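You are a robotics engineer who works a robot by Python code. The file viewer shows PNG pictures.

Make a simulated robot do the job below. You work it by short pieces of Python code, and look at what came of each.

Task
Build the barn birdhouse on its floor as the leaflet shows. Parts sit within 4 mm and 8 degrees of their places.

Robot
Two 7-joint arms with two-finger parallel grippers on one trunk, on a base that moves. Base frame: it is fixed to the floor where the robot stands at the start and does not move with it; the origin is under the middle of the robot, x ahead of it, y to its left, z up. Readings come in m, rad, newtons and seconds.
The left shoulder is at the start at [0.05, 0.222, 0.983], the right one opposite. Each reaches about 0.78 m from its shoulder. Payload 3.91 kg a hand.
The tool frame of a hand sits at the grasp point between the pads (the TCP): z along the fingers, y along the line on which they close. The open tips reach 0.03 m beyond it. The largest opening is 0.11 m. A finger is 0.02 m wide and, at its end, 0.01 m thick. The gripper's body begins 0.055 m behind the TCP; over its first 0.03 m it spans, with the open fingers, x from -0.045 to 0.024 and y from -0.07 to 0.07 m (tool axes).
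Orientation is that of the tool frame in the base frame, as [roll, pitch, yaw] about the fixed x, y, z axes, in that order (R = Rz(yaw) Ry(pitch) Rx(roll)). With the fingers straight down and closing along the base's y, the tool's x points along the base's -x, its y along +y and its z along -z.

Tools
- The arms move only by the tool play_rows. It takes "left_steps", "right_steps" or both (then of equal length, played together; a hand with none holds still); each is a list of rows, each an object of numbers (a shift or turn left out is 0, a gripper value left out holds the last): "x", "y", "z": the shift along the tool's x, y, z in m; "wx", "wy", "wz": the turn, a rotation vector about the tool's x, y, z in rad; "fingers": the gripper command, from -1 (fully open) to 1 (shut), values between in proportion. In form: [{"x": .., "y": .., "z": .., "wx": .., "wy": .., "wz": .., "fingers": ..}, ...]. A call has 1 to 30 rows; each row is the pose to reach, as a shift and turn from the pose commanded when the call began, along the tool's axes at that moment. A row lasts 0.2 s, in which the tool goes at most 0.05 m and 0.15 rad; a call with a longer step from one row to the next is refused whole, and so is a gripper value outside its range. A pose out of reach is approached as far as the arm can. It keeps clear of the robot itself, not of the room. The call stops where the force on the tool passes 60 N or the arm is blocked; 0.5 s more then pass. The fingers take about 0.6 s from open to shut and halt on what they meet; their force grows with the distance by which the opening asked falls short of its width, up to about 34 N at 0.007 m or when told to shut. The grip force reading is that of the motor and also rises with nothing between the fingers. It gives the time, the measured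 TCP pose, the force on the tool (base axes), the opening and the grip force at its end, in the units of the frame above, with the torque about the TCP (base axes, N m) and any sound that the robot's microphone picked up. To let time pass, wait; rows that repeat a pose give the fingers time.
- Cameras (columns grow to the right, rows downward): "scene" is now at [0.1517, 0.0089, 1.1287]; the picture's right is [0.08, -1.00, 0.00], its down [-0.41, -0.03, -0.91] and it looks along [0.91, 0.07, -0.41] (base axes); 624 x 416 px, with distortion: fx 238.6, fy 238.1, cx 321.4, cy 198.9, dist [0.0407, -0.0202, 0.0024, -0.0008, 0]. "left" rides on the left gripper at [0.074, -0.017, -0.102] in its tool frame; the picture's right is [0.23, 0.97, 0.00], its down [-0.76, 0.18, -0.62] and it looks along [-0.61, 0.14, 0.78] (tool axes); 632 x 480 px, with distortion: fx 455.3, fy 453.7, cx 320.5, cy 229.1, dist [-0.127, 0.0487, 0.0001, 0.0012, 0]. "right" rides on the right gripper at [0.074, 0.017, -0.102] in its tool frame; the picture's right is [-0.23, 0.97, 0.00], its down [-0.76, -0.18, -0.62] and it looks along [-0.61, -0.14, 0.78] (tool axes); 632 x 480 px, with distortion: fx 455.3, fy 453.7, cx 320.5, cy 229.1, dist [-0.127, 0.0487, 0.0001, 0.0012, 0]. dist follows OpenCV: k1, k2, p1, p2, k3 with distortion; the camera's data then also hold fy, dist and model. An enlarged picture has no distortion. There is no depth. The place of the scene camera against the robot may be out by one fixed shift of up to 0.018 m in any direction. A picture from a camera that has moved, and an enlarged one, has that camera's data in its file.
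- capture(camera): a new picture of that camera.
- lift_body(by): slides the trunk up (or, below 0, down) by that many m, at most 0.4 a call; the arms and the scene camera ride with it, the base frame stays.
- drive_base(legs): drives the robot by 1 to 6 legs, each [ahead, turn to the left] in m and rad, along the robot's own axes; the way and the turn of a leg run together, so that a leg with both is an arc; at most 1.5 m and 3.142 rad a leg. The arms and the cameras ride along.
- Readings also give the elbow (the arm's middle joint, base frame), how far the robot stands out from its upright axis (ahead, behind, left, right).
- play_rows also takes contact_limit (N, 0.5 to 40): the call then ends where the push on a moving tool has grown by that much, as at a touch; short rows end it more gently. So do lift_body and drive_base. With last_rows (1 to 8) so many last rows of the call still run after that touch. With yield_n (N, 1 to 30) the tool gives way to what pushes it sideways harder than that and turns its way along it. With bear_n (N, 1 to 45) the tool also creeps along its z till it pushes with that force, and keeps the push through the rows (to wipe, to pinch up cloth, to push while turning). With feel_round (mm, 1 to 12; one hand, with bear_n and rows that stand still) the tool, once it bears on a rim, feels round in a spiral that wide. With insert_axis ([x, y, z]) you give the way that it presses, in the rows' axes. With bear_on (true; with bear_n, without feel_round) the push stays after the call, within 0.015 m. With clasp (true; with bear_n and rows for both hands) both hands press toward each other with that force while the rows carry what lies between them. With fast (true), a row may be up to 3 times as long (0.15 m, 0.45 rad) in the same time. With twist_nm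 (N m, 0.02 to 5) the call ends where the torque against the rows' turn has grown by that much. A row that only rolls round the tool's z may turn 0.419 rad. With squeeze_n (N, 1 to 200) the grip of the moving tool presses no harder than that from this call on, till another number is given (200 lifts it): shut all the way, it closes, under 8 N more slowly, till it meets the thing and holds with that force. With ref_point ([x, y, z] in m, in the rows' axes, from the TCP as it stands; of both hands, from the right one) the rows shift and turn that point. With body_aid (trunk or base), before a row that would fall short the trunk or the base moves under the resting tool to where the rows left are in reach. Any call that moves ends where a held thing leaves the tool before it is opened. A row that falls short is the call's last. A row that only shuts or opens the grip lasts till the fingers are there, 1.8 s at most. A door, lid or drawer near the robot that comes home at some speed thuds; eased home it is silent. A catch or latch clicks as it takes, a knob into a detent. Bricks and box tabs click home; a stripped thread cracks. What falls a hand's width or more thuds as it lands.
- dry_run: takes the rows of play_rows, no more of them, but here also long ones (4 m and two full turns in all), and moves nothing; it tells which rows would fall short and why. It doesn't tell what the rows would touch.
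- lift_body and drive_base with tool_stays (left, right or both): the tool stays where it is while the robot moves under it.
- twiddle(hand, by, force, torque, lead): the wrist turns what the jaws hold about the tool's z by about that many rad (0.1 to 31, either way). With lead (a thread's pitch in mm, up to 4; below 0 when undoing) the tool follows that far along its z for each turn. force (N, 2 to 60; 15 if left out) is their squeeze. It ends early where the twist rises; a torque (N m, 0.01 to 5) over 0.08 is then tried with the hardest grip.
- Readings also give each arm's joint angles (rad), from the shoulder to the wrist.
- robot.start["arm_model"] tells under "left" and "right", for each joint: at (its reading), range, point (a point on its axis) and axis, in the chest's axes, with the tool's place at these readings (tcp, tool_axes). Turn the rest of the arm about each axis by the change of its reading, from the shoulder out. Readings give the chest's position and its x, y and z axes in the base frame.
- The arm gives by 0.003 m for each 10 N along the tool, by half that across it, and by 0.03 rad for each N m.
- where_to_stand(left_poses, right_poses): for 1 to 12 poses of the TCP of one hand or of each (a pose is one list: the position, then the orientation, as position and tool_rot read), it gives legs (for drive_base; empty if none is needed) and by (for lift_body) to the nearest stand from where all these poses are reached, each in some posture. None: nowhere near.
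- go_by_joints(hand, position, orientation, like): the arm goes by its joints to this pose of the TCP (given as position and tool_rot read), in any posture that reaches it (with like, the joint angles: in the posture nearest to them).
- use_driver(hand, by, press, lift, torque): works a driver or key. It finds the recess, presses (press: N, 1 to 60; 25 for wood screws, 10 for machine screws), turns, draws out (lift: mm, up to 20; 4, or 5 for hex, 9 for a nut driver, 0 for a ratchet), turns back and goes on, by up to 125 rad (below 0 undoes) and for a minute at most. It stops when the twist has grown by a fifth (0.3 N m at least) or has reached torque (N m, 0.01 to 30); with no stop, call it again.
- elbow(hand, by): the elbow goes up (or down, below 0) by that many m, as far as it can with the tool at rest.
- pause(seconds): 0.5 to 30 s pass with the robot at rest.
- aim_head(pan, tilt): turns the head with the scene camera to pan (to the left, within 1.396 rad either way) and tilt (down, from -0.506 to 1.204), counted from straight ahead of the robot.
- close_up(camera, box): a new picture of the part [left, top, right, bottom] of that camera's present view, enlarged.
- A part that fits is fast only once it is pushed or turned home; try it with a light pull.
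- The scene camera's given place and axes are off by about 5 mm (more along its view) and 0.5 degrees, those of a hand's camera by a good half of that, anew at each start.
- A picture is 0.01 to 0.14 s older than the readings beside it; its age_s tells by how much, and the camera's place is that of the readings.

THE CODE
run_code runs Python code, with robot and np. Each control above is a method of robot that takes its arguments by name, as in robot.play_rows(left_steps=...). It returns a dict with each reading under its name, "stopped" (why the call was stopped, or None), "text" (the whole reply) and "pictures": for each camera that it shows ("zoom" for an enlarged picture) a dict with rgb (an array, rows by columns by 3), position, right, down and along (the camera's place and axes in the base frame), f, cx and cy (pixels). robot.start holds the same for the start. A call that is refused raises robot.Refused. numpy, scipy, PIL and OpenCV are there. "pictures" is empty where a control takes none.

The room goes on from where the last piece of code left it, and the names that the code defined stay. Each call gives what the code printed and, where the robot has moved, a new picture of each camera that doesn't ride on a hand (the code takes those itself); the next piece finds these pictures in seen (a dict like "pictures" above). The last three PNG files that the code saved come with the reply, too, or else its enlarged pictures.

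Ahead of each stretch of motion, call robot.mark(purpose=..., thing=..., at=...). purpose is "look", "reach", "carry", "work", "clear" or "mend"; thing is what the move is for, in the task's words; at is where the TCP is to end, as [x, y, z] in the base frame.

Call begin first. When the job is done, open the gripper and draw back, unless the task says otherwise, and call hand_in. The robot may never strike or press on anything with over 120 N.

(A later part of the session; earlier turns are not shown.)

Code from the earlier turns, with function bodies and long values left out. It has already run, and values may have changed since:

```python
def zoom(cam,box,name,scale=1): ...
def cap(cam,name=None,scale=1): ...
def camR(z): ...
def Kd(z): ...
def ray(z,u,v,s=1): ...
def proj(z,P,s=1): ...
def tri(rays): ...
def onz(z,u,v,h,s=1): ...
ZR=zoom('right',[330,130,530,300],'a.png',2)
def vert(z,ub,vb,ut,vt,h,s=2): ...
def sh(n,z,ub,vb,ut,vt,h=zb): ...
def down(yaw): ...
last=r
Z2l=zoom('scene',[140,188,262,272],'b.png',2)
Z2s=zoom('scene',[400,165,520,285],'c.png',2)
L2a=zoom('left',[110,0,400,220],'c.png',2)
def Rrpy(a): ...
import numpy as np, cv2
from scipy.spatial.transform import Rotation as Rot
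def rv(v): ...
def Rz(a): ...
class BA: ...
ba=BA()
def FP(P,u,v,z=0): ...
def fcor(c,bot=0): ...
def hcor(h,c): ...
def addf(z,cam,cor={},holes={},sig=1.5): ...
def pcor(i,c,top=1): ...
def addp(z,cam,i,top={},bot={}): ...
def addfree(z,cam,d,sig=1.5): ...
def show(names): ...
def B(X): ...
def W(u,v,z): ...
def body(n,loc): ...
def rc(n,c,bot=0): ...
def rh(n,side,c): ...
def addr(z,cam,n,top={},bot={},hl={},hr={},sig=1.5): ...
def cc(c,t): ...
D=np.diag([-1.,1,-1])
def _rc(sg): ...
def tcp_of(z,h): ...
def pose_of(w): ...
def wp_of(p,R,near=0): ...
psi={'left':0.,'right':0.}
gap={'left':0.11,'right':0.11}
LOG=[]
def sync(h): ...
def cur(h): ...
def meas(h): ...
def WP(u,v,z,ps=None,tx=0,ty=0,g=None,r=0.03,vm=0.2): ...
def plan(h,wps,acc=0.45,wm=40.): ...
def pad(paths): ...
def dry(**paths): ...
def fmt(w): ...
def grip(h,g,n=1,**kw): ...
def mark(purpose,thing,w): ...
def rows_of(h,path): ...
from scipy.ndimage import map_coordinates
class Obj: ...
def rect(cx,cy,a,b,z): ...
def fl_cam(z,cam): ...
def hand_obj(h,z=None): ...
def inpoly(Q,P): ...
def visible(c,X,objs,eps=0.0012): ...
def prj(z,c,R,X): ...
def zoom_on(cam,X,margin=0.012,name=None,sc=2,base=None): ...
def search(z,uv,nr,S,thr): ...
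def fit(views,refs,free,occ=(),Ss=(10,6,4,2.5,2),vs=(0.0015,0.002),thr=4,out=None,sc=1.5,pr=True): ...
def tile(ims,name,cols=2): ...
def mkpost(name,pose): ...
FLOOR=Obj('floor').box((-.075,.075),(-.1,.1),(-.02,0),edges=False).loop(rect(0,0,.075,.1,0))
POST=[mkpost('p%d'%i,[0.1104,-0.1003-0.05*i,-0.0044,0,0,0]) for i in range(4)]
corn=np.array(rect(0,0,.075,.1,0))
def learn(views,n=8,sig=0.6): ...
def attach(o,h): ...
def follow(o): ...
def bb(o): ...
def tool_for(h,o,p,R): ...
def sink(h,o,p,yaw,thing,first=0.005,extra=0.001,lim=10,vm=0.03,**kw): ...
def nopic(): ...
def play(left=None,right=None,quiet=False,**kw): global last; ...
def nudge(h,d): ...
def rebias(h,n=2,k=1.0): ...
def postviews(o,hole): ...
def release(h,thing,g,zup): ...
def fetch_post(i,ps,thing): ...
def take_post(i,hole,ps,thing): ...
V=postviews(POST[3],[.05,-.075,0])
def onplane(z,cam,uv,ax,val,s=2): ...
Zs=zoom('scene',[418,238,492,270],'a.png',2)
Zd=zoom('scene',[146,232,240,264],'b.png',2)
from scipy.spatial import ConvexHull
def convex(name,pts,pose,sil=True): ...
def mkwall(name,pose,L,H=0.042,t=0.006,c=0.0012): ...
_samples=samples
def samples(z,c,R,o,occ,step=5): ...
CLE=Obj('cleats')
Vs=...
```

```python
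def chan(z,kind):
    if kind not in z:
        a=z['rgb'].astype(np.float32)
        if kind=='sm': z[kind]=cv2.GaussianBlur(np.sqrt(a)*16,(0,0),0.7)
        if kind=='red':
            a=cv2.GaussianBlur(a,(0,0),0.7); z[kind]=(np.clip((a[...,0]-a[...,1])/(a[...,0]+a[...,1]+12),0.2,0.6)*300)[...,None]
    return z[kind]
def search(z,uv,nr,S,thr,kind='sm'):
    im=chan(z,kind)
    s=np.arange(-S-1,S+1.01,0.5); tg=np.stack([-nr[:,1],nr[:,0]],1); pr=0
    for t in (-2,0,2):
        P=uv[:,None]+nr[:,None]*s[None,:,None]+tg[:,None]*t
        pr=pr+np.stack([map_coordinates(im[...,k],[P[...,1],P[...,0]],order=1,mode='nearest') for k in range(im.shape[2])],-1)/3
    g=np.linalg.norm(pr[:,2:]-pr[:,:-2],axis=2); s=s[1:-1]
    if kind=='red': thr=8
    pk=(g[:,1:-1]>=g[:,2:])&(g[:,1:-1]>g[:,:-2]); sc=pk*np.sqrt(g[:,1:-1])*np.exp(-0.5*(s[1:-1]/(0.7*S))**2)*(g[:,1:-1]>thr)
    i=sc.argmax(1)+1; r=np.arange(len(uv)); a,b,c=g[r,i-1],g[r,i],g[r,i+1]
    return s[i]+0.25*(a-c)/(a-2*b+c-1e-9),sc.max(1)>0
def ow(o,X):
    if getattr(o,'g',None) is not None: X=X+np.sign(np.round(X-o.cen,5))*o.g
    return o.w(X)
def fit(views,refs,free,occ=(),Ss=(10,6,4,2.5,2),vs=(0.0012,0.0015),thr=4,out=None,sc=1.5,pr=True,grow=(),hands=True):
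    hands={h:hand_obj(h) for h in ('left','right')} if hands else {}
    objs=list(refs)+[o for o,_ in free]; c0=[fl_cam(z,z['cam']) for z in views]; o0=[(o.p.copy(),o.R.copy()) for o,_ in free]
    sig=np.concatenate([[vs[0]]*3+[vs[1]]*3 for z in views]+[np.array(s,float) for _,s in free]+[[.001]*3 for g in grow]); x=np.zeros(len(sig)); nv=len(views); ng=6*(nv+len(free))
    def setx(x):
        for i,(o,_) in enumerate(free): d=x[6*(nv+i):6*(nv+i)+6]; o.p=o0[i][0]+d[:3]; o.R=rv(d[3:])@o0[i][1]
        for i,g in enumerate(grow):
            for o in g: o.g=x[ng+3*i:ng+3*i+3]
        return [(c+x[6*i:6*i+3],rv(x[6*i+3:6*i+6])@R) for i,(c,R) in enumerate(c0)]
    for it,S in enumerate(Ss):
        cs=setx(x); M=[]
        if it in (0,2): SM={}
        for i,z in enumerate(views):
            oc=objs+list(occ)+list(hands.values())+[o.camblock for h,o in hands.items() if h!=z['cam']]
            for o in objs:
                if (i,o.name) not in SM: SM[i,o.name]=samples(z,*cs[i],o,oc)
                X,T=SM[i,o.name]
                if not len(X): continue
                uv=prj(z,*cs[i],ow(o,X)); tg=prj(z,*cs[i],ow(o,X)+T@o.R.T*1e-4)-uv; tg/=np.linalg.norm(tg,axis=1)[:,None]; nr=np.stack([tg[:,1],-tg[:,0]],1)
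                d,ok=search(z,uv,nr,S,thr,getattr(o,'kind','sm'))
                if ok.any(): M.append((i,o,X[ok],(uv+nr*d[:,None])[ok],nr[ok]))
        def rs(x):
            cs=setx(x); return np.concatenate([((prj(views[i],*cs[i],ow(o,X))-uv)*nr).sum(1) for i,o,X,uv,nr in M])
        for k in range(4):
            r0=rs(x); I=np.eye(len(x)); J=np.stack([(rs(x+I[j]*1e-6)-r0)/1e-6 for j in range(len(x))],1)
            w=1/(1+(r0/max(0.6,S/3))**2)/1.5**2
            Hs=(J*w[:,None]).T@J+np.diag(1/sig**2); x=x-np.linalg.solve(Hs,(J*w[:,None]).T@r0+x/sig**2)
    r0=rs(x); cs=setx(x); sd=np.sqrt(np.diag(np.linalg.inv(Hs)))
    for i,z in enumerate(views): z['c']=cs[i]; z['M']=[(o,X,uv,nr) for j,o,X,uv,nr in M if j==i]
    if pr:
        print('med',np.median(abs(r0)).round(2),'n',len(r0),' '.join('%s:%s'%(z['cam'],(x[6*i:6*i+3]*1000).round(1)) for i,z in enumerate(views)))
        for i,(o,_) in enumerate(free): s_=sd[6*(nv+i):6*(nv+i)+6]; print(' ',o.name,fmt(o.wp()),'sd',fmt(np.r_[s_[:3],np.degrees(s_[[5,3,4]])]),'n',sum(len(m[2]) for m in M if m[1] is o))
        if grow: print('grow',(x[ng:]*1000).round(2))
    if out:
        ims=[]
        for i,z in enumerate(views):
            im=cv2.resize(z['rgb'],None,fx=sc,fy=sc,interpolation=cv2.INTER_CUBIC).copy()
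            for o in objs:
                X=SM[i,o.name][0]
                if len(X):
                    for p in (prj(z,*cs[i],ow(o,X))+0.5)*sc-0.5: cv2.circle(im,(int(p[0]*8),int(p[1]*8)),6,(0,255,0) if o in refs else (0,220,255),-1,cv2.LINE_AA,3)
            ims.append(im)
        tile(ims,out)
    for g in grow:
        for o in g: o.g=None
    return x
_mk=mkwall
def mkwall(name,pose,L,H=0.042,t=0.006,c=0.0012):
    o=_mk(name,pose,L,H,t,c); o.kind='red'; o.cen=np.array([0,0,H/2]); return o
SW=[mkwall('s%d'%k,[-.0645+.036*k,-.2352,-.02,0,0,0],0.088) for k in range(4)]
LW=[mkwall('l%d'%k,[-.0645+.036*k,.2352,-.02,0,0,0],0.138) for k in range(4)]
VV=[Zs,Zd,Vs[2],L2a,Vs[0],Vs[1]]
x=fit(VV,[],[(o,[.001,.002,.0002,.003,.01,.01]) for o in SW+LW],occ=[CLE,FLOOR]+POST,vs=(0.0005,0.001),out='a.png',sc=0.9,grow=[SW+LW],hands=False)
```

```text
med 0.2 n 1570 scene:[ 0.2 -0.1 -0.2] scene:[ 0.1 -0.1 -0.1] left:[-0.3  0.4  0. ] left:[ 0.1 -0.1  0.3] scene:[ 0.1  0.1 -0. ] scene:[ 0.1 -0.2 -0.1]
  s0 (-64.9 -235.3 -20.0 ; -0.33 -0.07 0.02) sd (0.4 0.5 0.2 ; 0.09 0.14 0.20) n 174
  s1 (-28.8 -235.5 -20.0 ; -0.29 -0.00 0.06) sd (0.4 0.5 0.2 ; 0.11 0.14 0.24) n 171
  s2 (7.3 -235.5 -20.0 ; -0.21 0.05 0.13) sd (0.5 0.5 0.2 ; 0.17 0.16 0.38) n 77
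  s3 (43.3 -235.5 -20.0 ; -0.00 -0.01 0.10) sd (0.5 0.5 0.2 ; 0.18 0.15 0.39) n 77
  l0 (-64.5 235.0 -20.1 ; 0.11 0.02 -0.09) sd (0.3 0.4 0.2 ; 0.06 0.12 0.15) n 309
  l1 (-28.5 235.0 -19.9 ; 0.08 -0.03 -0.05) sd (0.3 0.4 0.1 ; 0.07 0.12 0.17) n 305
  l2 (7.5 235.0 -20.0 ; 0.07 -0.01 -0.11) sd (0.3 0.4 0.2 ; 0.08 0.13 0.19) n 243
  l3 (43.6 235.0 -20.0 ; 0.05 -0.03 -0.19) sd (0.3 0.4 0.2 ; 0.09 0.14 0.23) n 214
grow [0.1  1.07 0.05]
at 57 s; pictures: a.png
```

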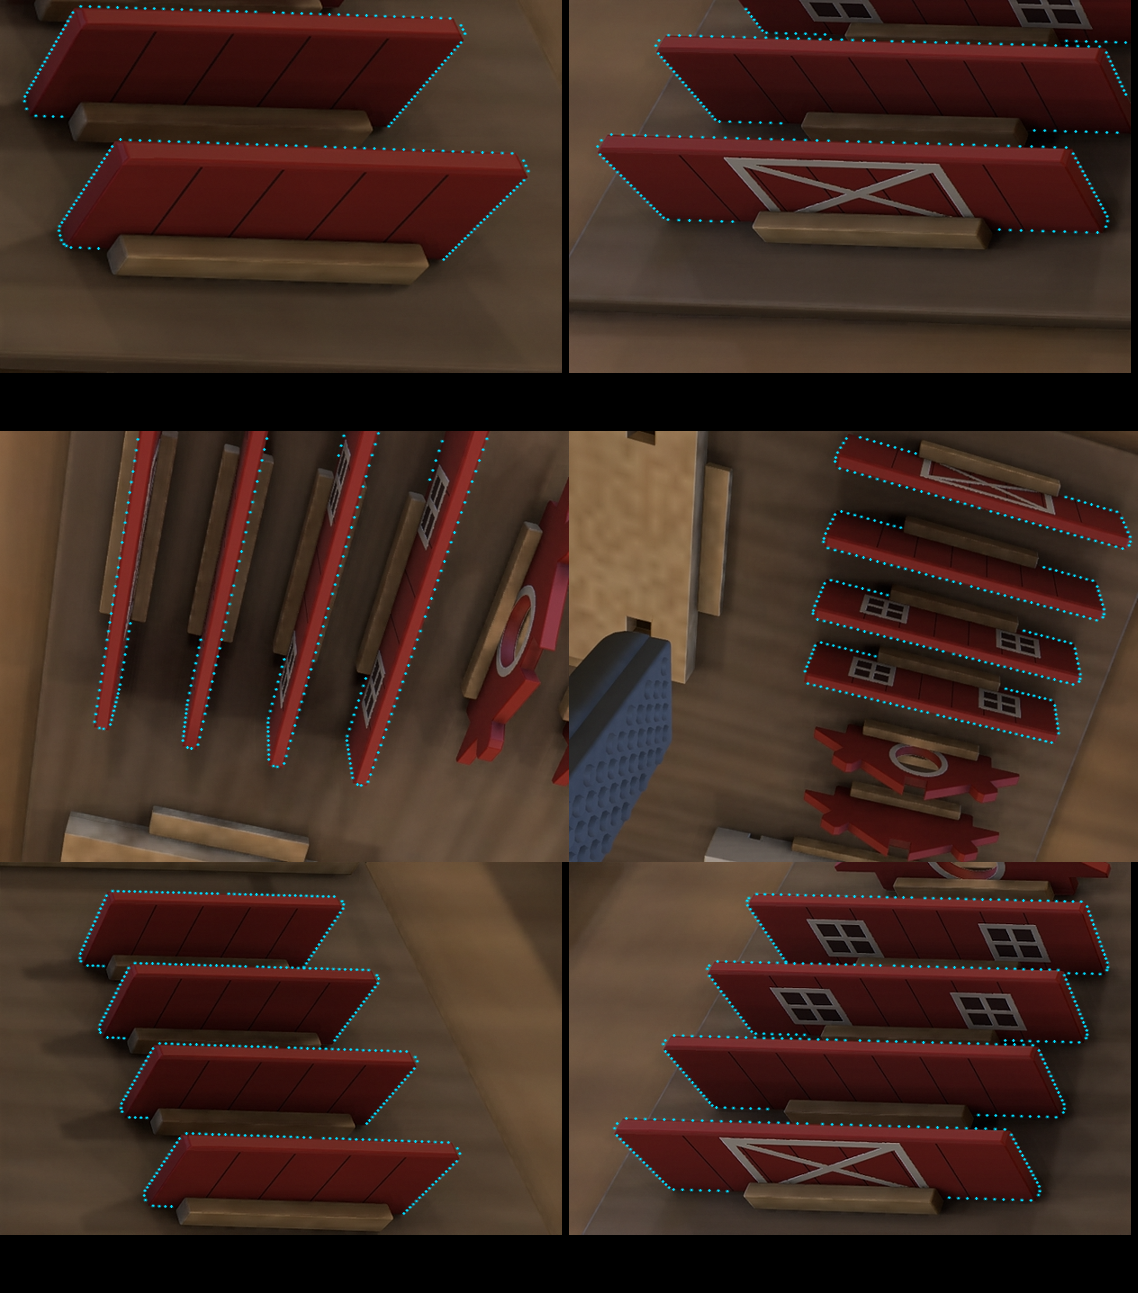

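```python
SW=[mkwall('s%d'%k,[-.0648+.036*k,-.2354,-.02,0,0,0],0.090) for k in range(4)]
LW=[mkwall('l%d'%k,[-.0645+.036*k,.2350,-.02,0,0,0],0.140) for k in range(4)]
c=cur('right'); mark('clear','fourth corner post',[c[0],c[1],0.15])
w=c.copy(); w[2]+=0.004; play(right=np.array([np.r_[w,0.032]]*3),quiet=True)
o=SW[3]
p=plan('right',[WP(c[0],c[1],0.150,None,r=0.02,vm=0.12),WP(o.p[0],o.p[1],0.150,-100,g=0.02,r=0.05),WP(o.p[0],o.p[1],0.075,-90,r=0.01,vm=0.15),WP(o.p[0],o.p[1],0.032,-90,vm=0.08)])
mark('reach','first short wall',p[-1]); play(right=p)
V=[zoom_on('scene',np.vstack([corn]+[bb(q) for q in POST])),zoom_on('left',np.vstack([corn[2:],bb(POST[0]),bb(POST[1])])),zoom_on('scene',np.vstack([bb(q) for q in SW])),dict(cap('right'),cam='right')]
x=fit(V,[FLOOR]+SW,[(q,[.001,.001,.0005,.01,.01,.03]) for q in POST],occ=[CLE],out='a.png',sc=1.0)
```

```text
right t 61.6 cmd (43.2 -235.4 32.0 ; -90.00 0.00 0.00) err (0.3 1.2 0.1 ; 0.02 0.00 0.10) F [ 0.7 -1.3 -0.4] gap 0.0201 0.0 q [ 1.8  0.8 -2.2  1.7 -1.5  1.1 -0.7]
med 0.25 n 1949 scene:[ 0.6 -0.9 -0. ] left:[-1.1 -1.  -0.5] scene:[ 0.4 -0.7 -1.5] right:[-0.2 -0.3 -0.8]
  p0 (50.4 74.6 -0.1 ; -89.72 0.07 0.03) sd (0.1 0.1 0.2 ; 0.23 0.10 0.09) n 521
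  p1 (-50.2 75.2 0.2 ; -0.55 0.09 0.11) sd (0.1 0.2 0.2 ; 0.30 0.10 0.09) n 331
  p2 (-49.7 -75.4 -0.0 ; 90.22 -0.11 -0.27) sd (0.4 0.2 0.5 ; 0.43 0.13 0.22) n 179
  p3 (49.8 -75.3 -0.1 ; -179.62 -0.05 -0.23) sd (0.6 0.2 0.5 ; 0.47 0.13 0.32) n 256
at 62 s; pictures: scene, a.png
```

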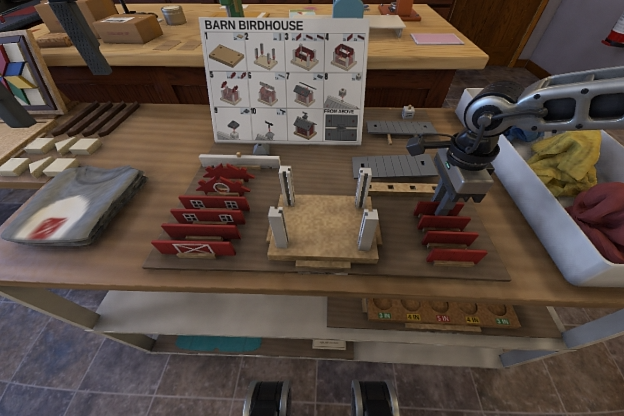

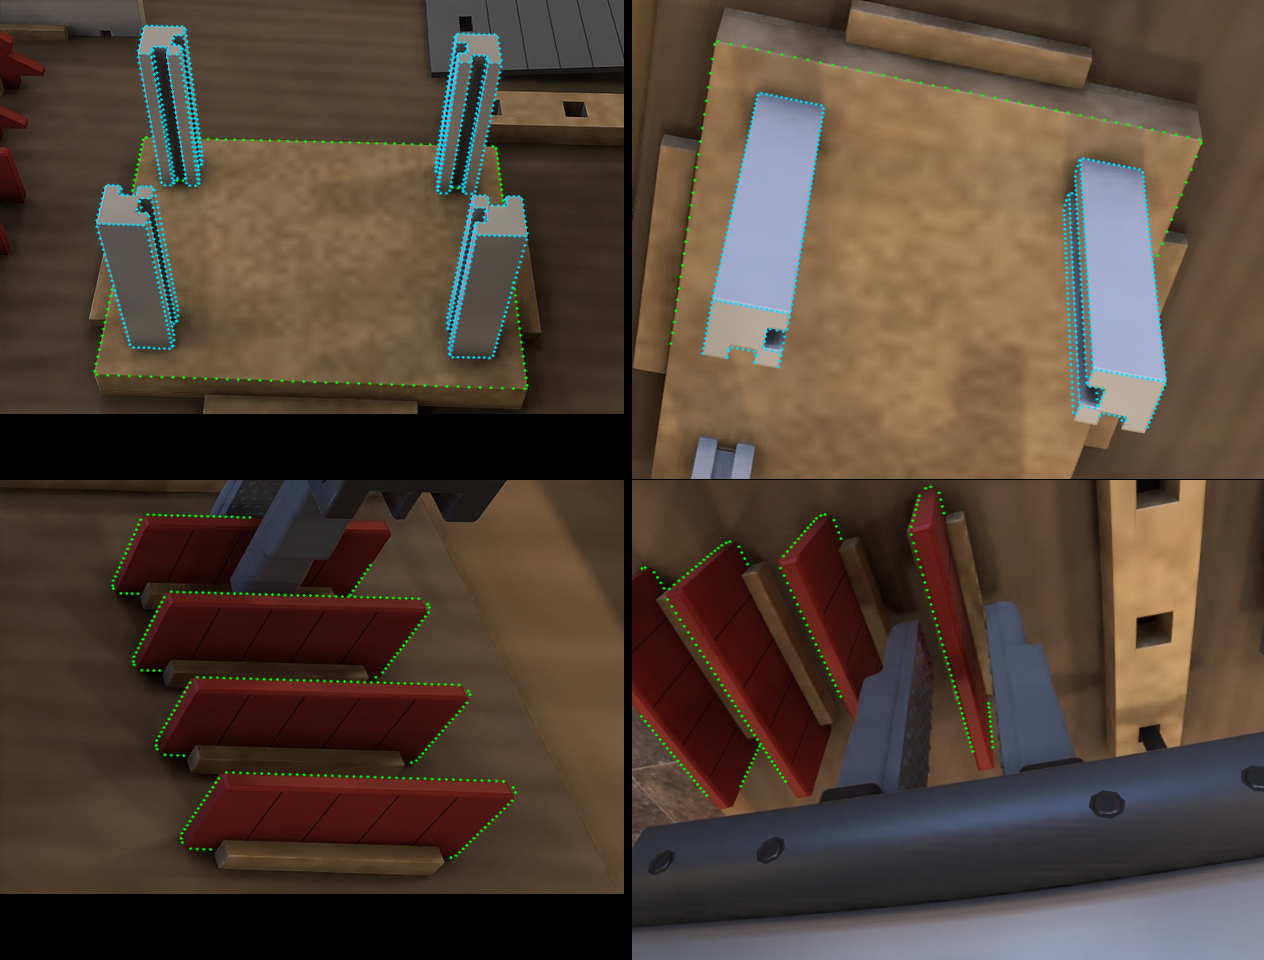

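```python
def take(h,o,gmin,gmax):
    grip(h,0.0); g=last[h+'_finger_gap']; assert gmin<g<gmax,g
    attach(o,h); o.rel=(o.rel[0]*[1,0,1],D.T@Rz(np.radians(round(o.wp()[3]/90)*90-round(psi[h]/90)*90)))
def tcp_for(o,p,ps):
    return np.array(p)-Rz(np.radians(ps))@D@o.rel[0]
def carry_wall(h,o,tgt,ps,thing,zc=0.118,zh=0.103,lift=0.03):
    c=cur(h); a=tcp_for(o,[tgt[0],tgt[1],zc],ps); b=tcp_for(o,[tgt[0],tgt[1],zh],ps)
    d=(a[:2]-c[:2]); m=c[:2]+d/np.linalg.norm(d)*0.03; f=0.3
    p=plan(h,[WP(c[0],c[1],c[2]+lift,None,r=0.012,vm=0.07),WP(m[0],m[1],a[2],c[3]+(ps-c[3])*f,r=0.04),WP(*a,ps,r=0.012),WP(*b,ps,vm=0.05)])
    mark('carry',thing,p[-1]); play(**{h:p}); follow(o)
def wallviews(o,other=True):
    h=o.hand; oh='left' if h=='right' else 'right'; tops=np.array([q.w([0,0,.096]) for q in POST]); near=tops[np.argsort(np.linalg.norm(tops-o.p,axis=1))[:2]]
    V=[zoom_on('scene',np.vstack([corn,tops,bb(o)]),0.006),zoom_on('scene',np.vstack([near,bb(o)]),0.012),dict(cap(h),cam=h)]
    if other: V.append(zoom_on(oh,np.vstack([near,bb(o)]),0.015))
    return V
o=SW[3]; take('right',o,0.003,0.008)
carry_wall('right',o,[0.0002,0.0748],-180,'first short wall')
V=wallviews(o)
x=fit(V,[FLOOR]+POST,[(o,[.0015,.0015,.0015,.008,.008,.01])],out='a.png',sc=1.1)
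```

```text
right t 62.1 cmd (43.2 -235.4 32.0 ; -90.00 0.00 0.00) err (0.3 1.1 -0.0 ; 0.02 0.00 0.10) F [ 0.5 -0.7 -0.6] gap 0.0047 34.0 q [ 1.8  0.8 -2.2  1.7 -1.5  1.1 -0.7]
s3 in tool [-0.4  0.  51.8]
right t 65.7 cmd (0.6 74.8 154.8 ; -180.00 0.00 0.00) err (-1.1 -1.1 -0.6 ; 0.23 -0.15 0.20) F [-0.3  0.7  0.9] gap 0.0047 34.1 q [ 2.  -0.1 -2.   1.4 -1.   1.2  1.3]
med 0.27 n 1889 scene:[ 0.6 -0.8 -0. ] scene:[ 1.  -0.7 -0.2] right:[-0.4 -0.2  0.6] left:[-0.8 -0.9 -0.3]
  s3 (-1.0 73.0 103.2 ; -89.65 0.74 0.30) sd (0.2 0.1 0.1 ; 0.14 0.15 0.19) n 184
at 66 s; pictures: scene, a.png
```

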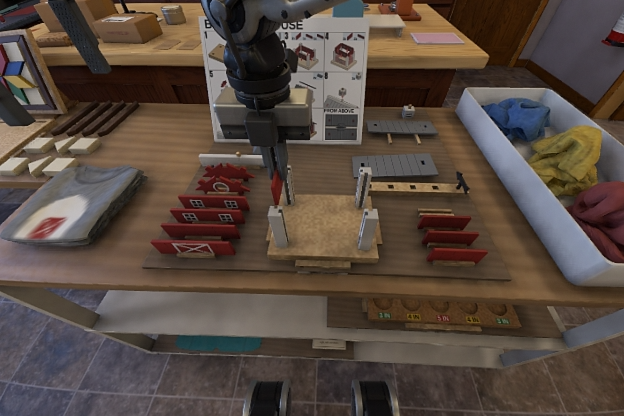

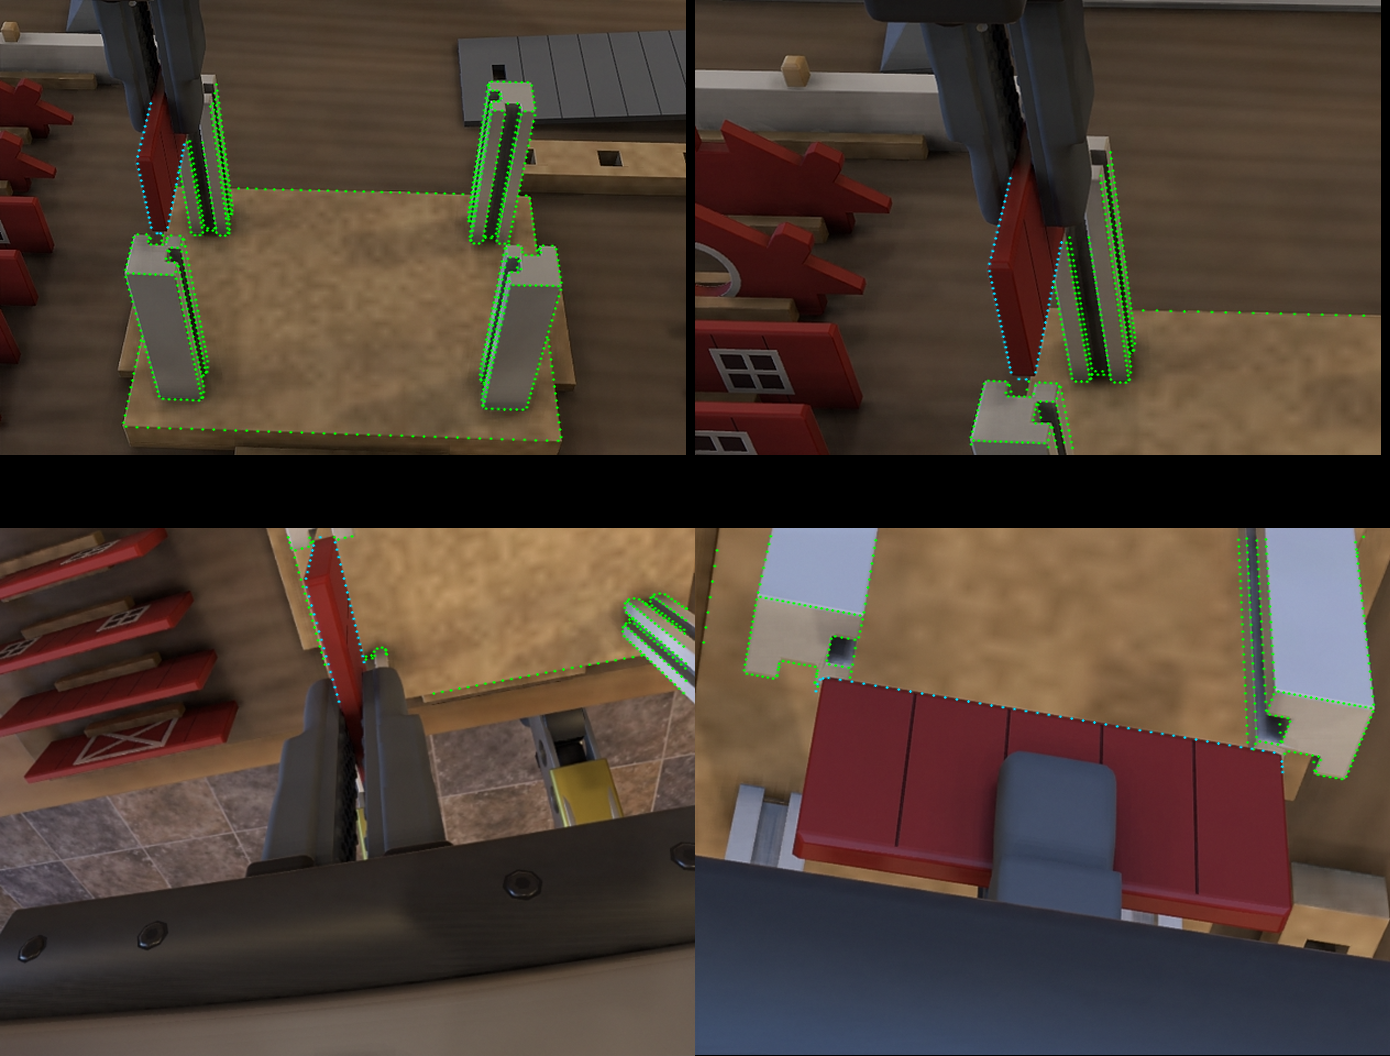

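```python
def hand_obj(h,z=None):
    p,R=tcp_of(z or cap(h),h); o=Obj('hand_'+h); o.p=B(p); o.R=Rz(ba.P['floor'][3]).T@R; g=last[h+'_finger_gap']/2
    for sg in (1,-1):
        o.box((-.0115,.0115),sorted((sg*(g-.0002),sg*(g+.012))),(0.005,.031),edges=False); o.box((-.0125,.0125),sorted((sg*(g-.0002),sg*(g+.019))),(-.055,.008),edges=False)
    o.box((-.046,.0215),(-.072,.072),(-.20,-.055),edges=False)
    o.camblock=Obj('cb').box((.024,.10),(-.04,.04),(-.16,-.09),edges=False); o.camblock.p=o.p; o.camblock.R=o.R
    return o
def damp(o,yaw,k=0.5):
    R=Rz(np.radians(yaw)); e=Rot.from_matrix(o.R@R.T).as_rotvec(); e[:2]*=k; o.R=rv(e)@R
attach(o,'right'); damp(o,-90,0.5)
r=sink('right',o,[0.0002,0.0747,0],-90,'first short wall',first=0.003,extra=0.003,lim=9)
follow(o); print(fmt(o.wp()))
V=wallviews(o); x=fit(V,[FLOOR]+POST,[(o,[.0015,.0015,.0015,.008,.008,.01])],out='a.png',sc=0.8)
```

```text
s3 in tool [-0.3 -0.3 50.5]
right t 70.5 cmd (1.7 76.8 48.6 ; -180.35 -0.37 -0.15) err (0.2 -0.8 3.4 ; -0.00 -0.23 0.18) F [-1.  -1.3  8.2] gap 0.0047 34.5 q [ 1.8 -0.1 -2.2  1.4 -1.1  1.1  1.3]
stopped None left to go 0.8
(1.6 75.1 1.9 ; -90.19 0.24 0.12)
med 0.39 n 1521 scene:[ 1.4 -1.5 -0.6] scene:[ 0.9 -1.8 -0.6] right:[-1.3 -0.5 -1.1] left:[-1.1 -2.4  0.4]
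  s3 (1.6 75.3 0.4 ; -90.25 0.23 0.06) sd (1.5 0.1 0.2 ; 0.30 0.46 0.40) n 52
at 71 s; pictures: scene, a.png
```

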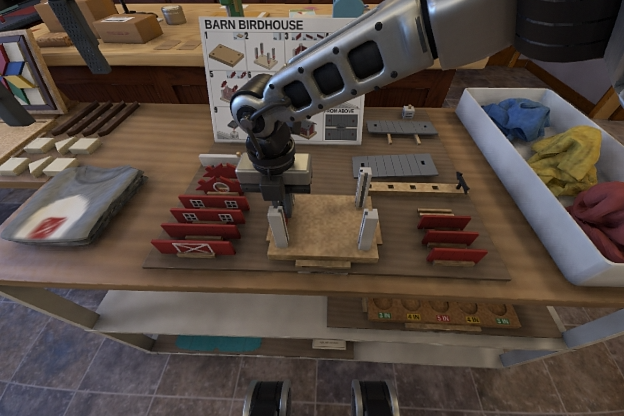

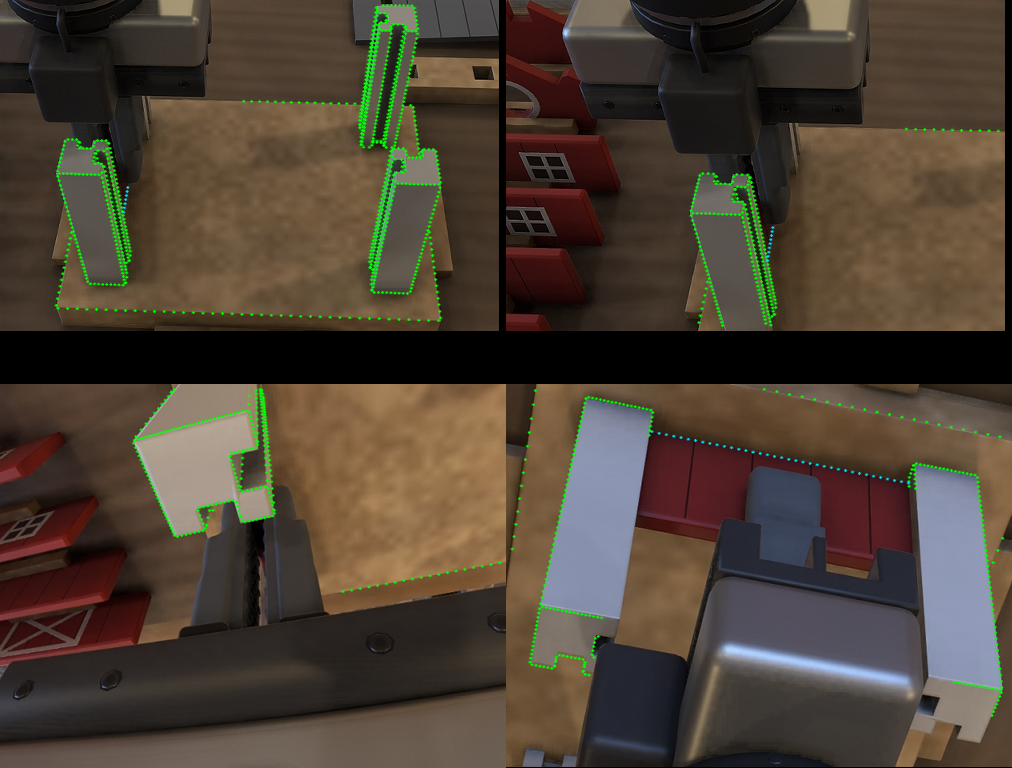

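```python
def let_go(h,thing,g,zup,n=2):
    c=cur(h); m=(LOG[-1][2]+LOG[-1][3])/2 if LOG[-1][0]==h else meas(h)
    w=c.copy(); w[2]+=max(0,m[2]-c[2]-0.0005); mark('clear',thing,[c[0],c[1],zup]); play(**{h:np.array([np.r_[w,g]]*n)},quiet=True)
def to_rack(h,o,z=0.032,zup=0.150,g=0.02,ps=-90):
    c=cur(h); wp=[]
    if c[2]<zup-0.01: wp.append(WP(c[0],c[1],zup,None,r=0.02,vm=0.12))
    wp+=[WP(o.p[0],o.p[1],zup,ps+(c[3]-ps)*0.1,g=g,r=0.05),WP(o.p[0],o.p[1],z+0.043,ps,r=0.01,vm=0.15),WP(o.p[0],o.p[1],z,ps,vm=0.08)]
    return plan(h,wp)
def delay(p,h,n): return np.vstack([[np.r_[cur(h),gap[h]]]*n,p]) if n>0 else p
def put(o,p,yaw): o.p=np.array(p,float); o.R=Rz(np.radians(yaw))
let_go('right','first short wall',0.02,0.15); put(SW[3],[0,0.075,0],-90)
pr=to_rack('right',SW[2]); pl=to_rack('left',LW[1]); pl=delay(pl,'left',len(pr)-len(pl))
mark('reach','second short wall and plain long wall',pr[-1]); play(left=pl,right=pr)
V=[zoom_on('scene',np.vstack([corn]+[bb(q) for q in POST])),dict(cap('left'),cam='left'),dict(cap('right'),cam='right')]
x=fit(V,[FLOOR]+SW+LW,[(q,[.001,.001,.0005,.01,.01,.03]) for q in POST],occ=[CLE],out='a.png',sc=0.9)
```

```text
left t 75.7 cmd (-28.5 235.0 32.0 ; -90.00 0.00 0.00) err (0.7 -2.2 0.9 ; 0.39 0.02 0.37) F [-0.5 -0.5 -0.1] gap 0.0206 0.1 q [-1.1  2.4  0.7  1.9  1.7 -0.9 -0.6]
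right t 75.7 cmd (7.2 -235.4 32.0 ; -90.00 0.00 0.00) err (-1.8 -2.3 1.3 ; -0.26 0.16 0.07) F [-0.2  0.7  0.3] gap 0.0196 0.0 q [ 1.8  0.9 -2.2  1.9 -1.6  1.1 -0.6]
med 0.31 n 1278 scene:[ 0.3 -0.6 -0.3] left:[0.5 0.  0.4] right:[ 0.8  0.1 -0.5]
  p0 (50.1 75.4 -0.2 ; -89.01 0.28 -0.05) sd (0.6 0.2 0.5 ; 0.64 0.16 0.35) n 226
  p1 (-50.0 75.3 0.3 ; -0.19 0.16 -0.27) sd (0.4 0.2 0.5 ; 0.45 0.14 0.23) n 182
  p2 (-49.7 -75.5 -0.1 ; 90.19 -0.17 -0.35) sd (0.4 0.2 0.5 ; 0.44 0.13 0.21) n 180
  p3 (49.8 -75.6 -0.2 ; 178.46 -0.25 -0.23) sd (0.6 0.2 0.5 ; 0.62 0.14 0.31) n 256
at 76 s; pictures: scene, a.png
```

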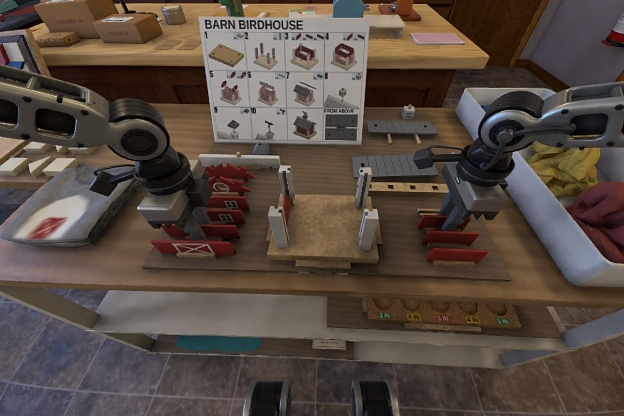

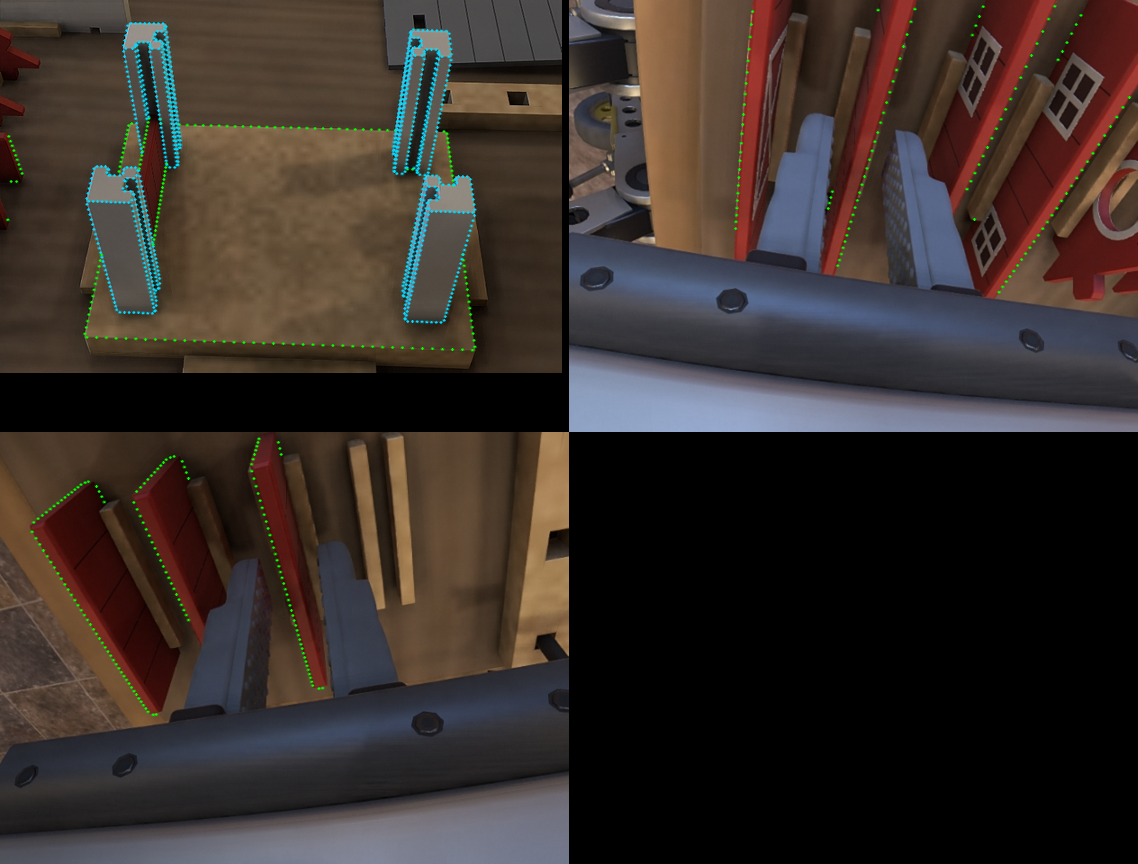

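```python
for q,pp,y in zip(POST,[(.0503,.075,0),(-.0501,.0752,0),(-.05,-.0753,0),(.05,-.0754,0)],(-90,0,90,180)): put(q,pp,y)
o=SW[2]; take('right',o,0.003,0.008)
carry_wall('right',o,[0.001,-0.0753+0.0018],-180,'second short wall')
V=wallviews(o,False)
x=fit(V,[FLOOR]+POST+[SW[3]],[(o,[.0015,.0015,.0015,.006,.006,.01])],out='a.png',sc=1.1)
```

```text
right t 76.2 cmd (7.2 -235.4 32.0 ; -90.00 0.00 0.00) err (-0.8 -1.8 0.5 ; -0.23 0.24 -0.06) F [ 2.   0.3 -0.1] gap 0.0049 33.6 q [ 1.8  0.9 -2.2  1.9 -1.6  1.1 -0.6]
s2 in tool [ 2.   1.1 52. ]
right t 79.9 cmd (-1.0 -73.5 155.0 ; -180.00 0.00 0.00) err (-2.2 -0.5 1.5 ; -0.02 0.14 -0.02) F [0.6 0.4 0.6] gap 0.0049 33.7 q [ 2.1  0.4 -2.   1.8 -1.2  1.2  1.2]
med 0.34 n 1740 scene:[ 0.3 -0.6  0.2] scene:[ 0.6 -0.6  0.4] right:[ 0.8 -0.9  0.7]
  s2 (0.6 -75.3 104.5 ; -90.08 0.30 0.11) sd (0.4 0.1 0.4 ; 0.16 0.17 0.32) n 142
at 80 s; pictures: scene, a.png
```

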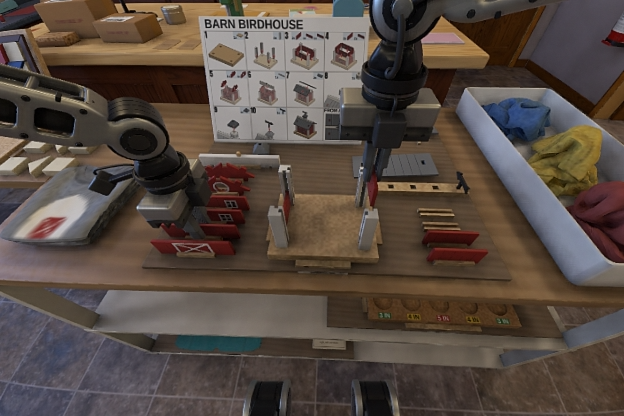

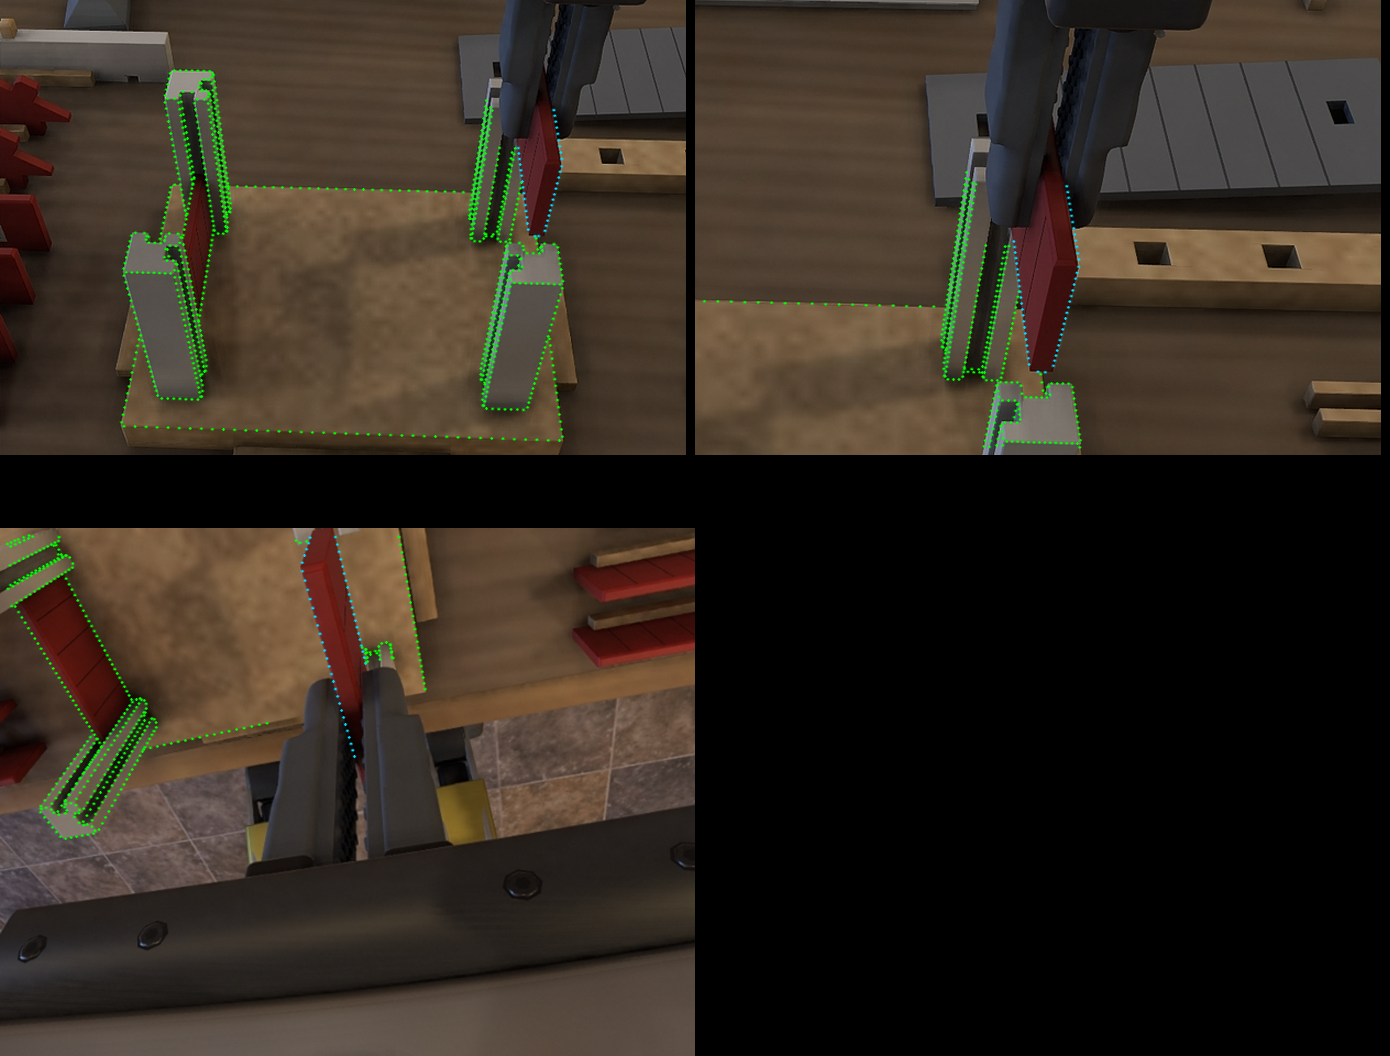

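```python
attach(o,'right'); damp(o,-90,0.5)
r=sink('right',o,[-0.0001,-0.0753,0],-90,'second short wall',first=0.003,extra=0.003,lim=9)
follow(o); print(fmt(o.wp())); nopic()
```

```text
s2 in tool [ 4.3  0.8 51. ]
["stopped in row 19 (right hand): the force on the tool changed by as much as was asked; the commanded pose now lies on the row's line, as far along as the tool g"]
right t 85.0 cmd (-1.8 -73.4 52.4 ; -179.92 -0.15 -0.06) err (-1.0 -1.4 -0.0 ; -0.05 0.26 0.01) F [-1.7 -0.9  1. ] gap 0.0049 34.4 q [ 1.9  0.4 -2.2  1.8 -1.4  1.   1.3]
stopped stopped in row 19 (right hand): the force on the tool changed by as much as was asked; the commanded pose now lies on the row's line, as far along as the tool got left to go 2.6
(0.4 -75.9 2.1 ; -89.99 0.26 0.18)
at 85 s; pictures: scene, a.png
```

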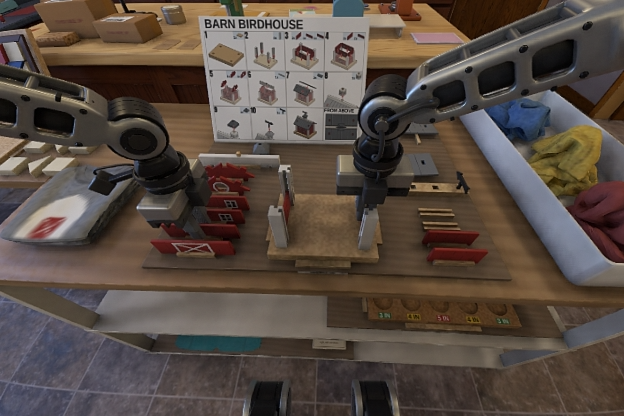

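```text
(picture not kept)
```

```python
def took(h,o,gmin=0.003,gmax=0.008):
    g=last[h+'_finger_gap']; assert gmin<g<gmax,g
    attach(o,h); o.rel=(o.rel[0]*[1,0,1],D.T@Rz(np.radians(round(o.wp()[3]/90)*90-round(psi[h]/90)*90)))
def carry_path(h,o,tgt,ps,zc=0.118,zh=0.103,lift=0.03):
    c=cur(h); a=tcp_for(o,[tgt[0],tgt[1],zc],ps); b=tcp_for(o,[tgt[0],tgt[1],zh],ps)
    d=(a[:2]-c[:2]); m=c[:2]+d/np.linalg.norm(d)*0.03; f=0.3
    return plan(h,[WP(c[0],c[1],c[2]+lift,None,r=0.012,vm=0.07),WP(m[0],m[1],a[2],c[3]+(ps-c[3])*f,r=0.04),WP(*a,ps,r=0.012),WP(*b,ps,vm=0.05)])
def still(h,g,n=1,dz=0): w=cur(h); w[2]+=dz; return np.array([np.r_[w,g]]*n)
mark('clear','second short wall',cur('right')); play(left=still('left',0.0,3),right=still('right',0.02,3)); put(SW[2],[0,-0.0753,0],-90)
o=LW[1]; took('left',o)
nudge('right',[-0.001,-0.0012,0])
pr=to_rack('right',SW[1]); pl=carry_path('left',o,[0.0498,0.0015],-90); pl=delay(pl,'left',max(3,len(pr)-len(pl)))
mark('carry','plain long wall',pl[-1]); play(left=pl,right=pr); follow(o)
V=wallviews(o,False)
x=fit(V,[FLOOR]+POST+SW[2:],[(o,[.0015,.0015,.0015,.006,.006,.01])],out='a.png',sc=1.1)
```

```text
left t 86.0 cmd (-28.5 235.0 32.0 ; -90.00 0.00 0.00) err (0.4 -2.1 1.0 ; 0.31 0.01 0.40) F [-0.6 -0.1 -0.3] gap 0.0047 33.5 q [-1.1  2.4  0.7  1.9  1.7 -0.9 -0.6]
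right t 86.0 cmd (-1.8 -73.4 52.4 ; -179.92 -0.15 -0.06) err (-1.0 -1.4 0.0 ; -0.05 0.26 0.01) F [ 0.3 -0.2  0.4] gap 0.0199 0.0 q [ 1.9  0.4 -2.2  1.8 -1.4  1.   1.3]
l1 in tool [ 3.2  0.5 52.2]
['left hand out of reach, approached as far as the arm can: row 16 (row 16: joint 1, 2 at its end (1 is at the shoulder); short by 0.039 m and 0.0 rad)']
left t 89.7 cmd (49.8 -1.7 155.2 ; -90.00 0.00 0.00) err (-41.9 134.2 18.5 ; 0.37 0.03 0.31) F [0.1 0.  0.2] gap 0.0047 34.2 q [-1.2  2.6  1.2  1.8  1.9 -1.4 -0.5]
right t 89.7 cmd (-28.8 -235.4 32.0 ; -90.00 0.00 0.00) err (0.3 -2.5 65.8 ; -3.03 -0.01 -0.04) F [-0.2  0.1  1.1] gap 0.0199 0.0 q [ 2.   1.  -2.1  2.1 -1.5  1.3 -0.5]
med 0.31 n 1696 scene:[-0.2 -0.6  0.2] scene:[-0.1 -0.6  0. ] left:[-1.2 -0.1 -0.6]
  l1 (6.7 133.2 120.4 ; 0.22 -0.17 0.35) sd (0.3 0.2 0.3 ; 0.17 0.15 0.18) n 229
at 90 s; pictures: scene, a.png
```

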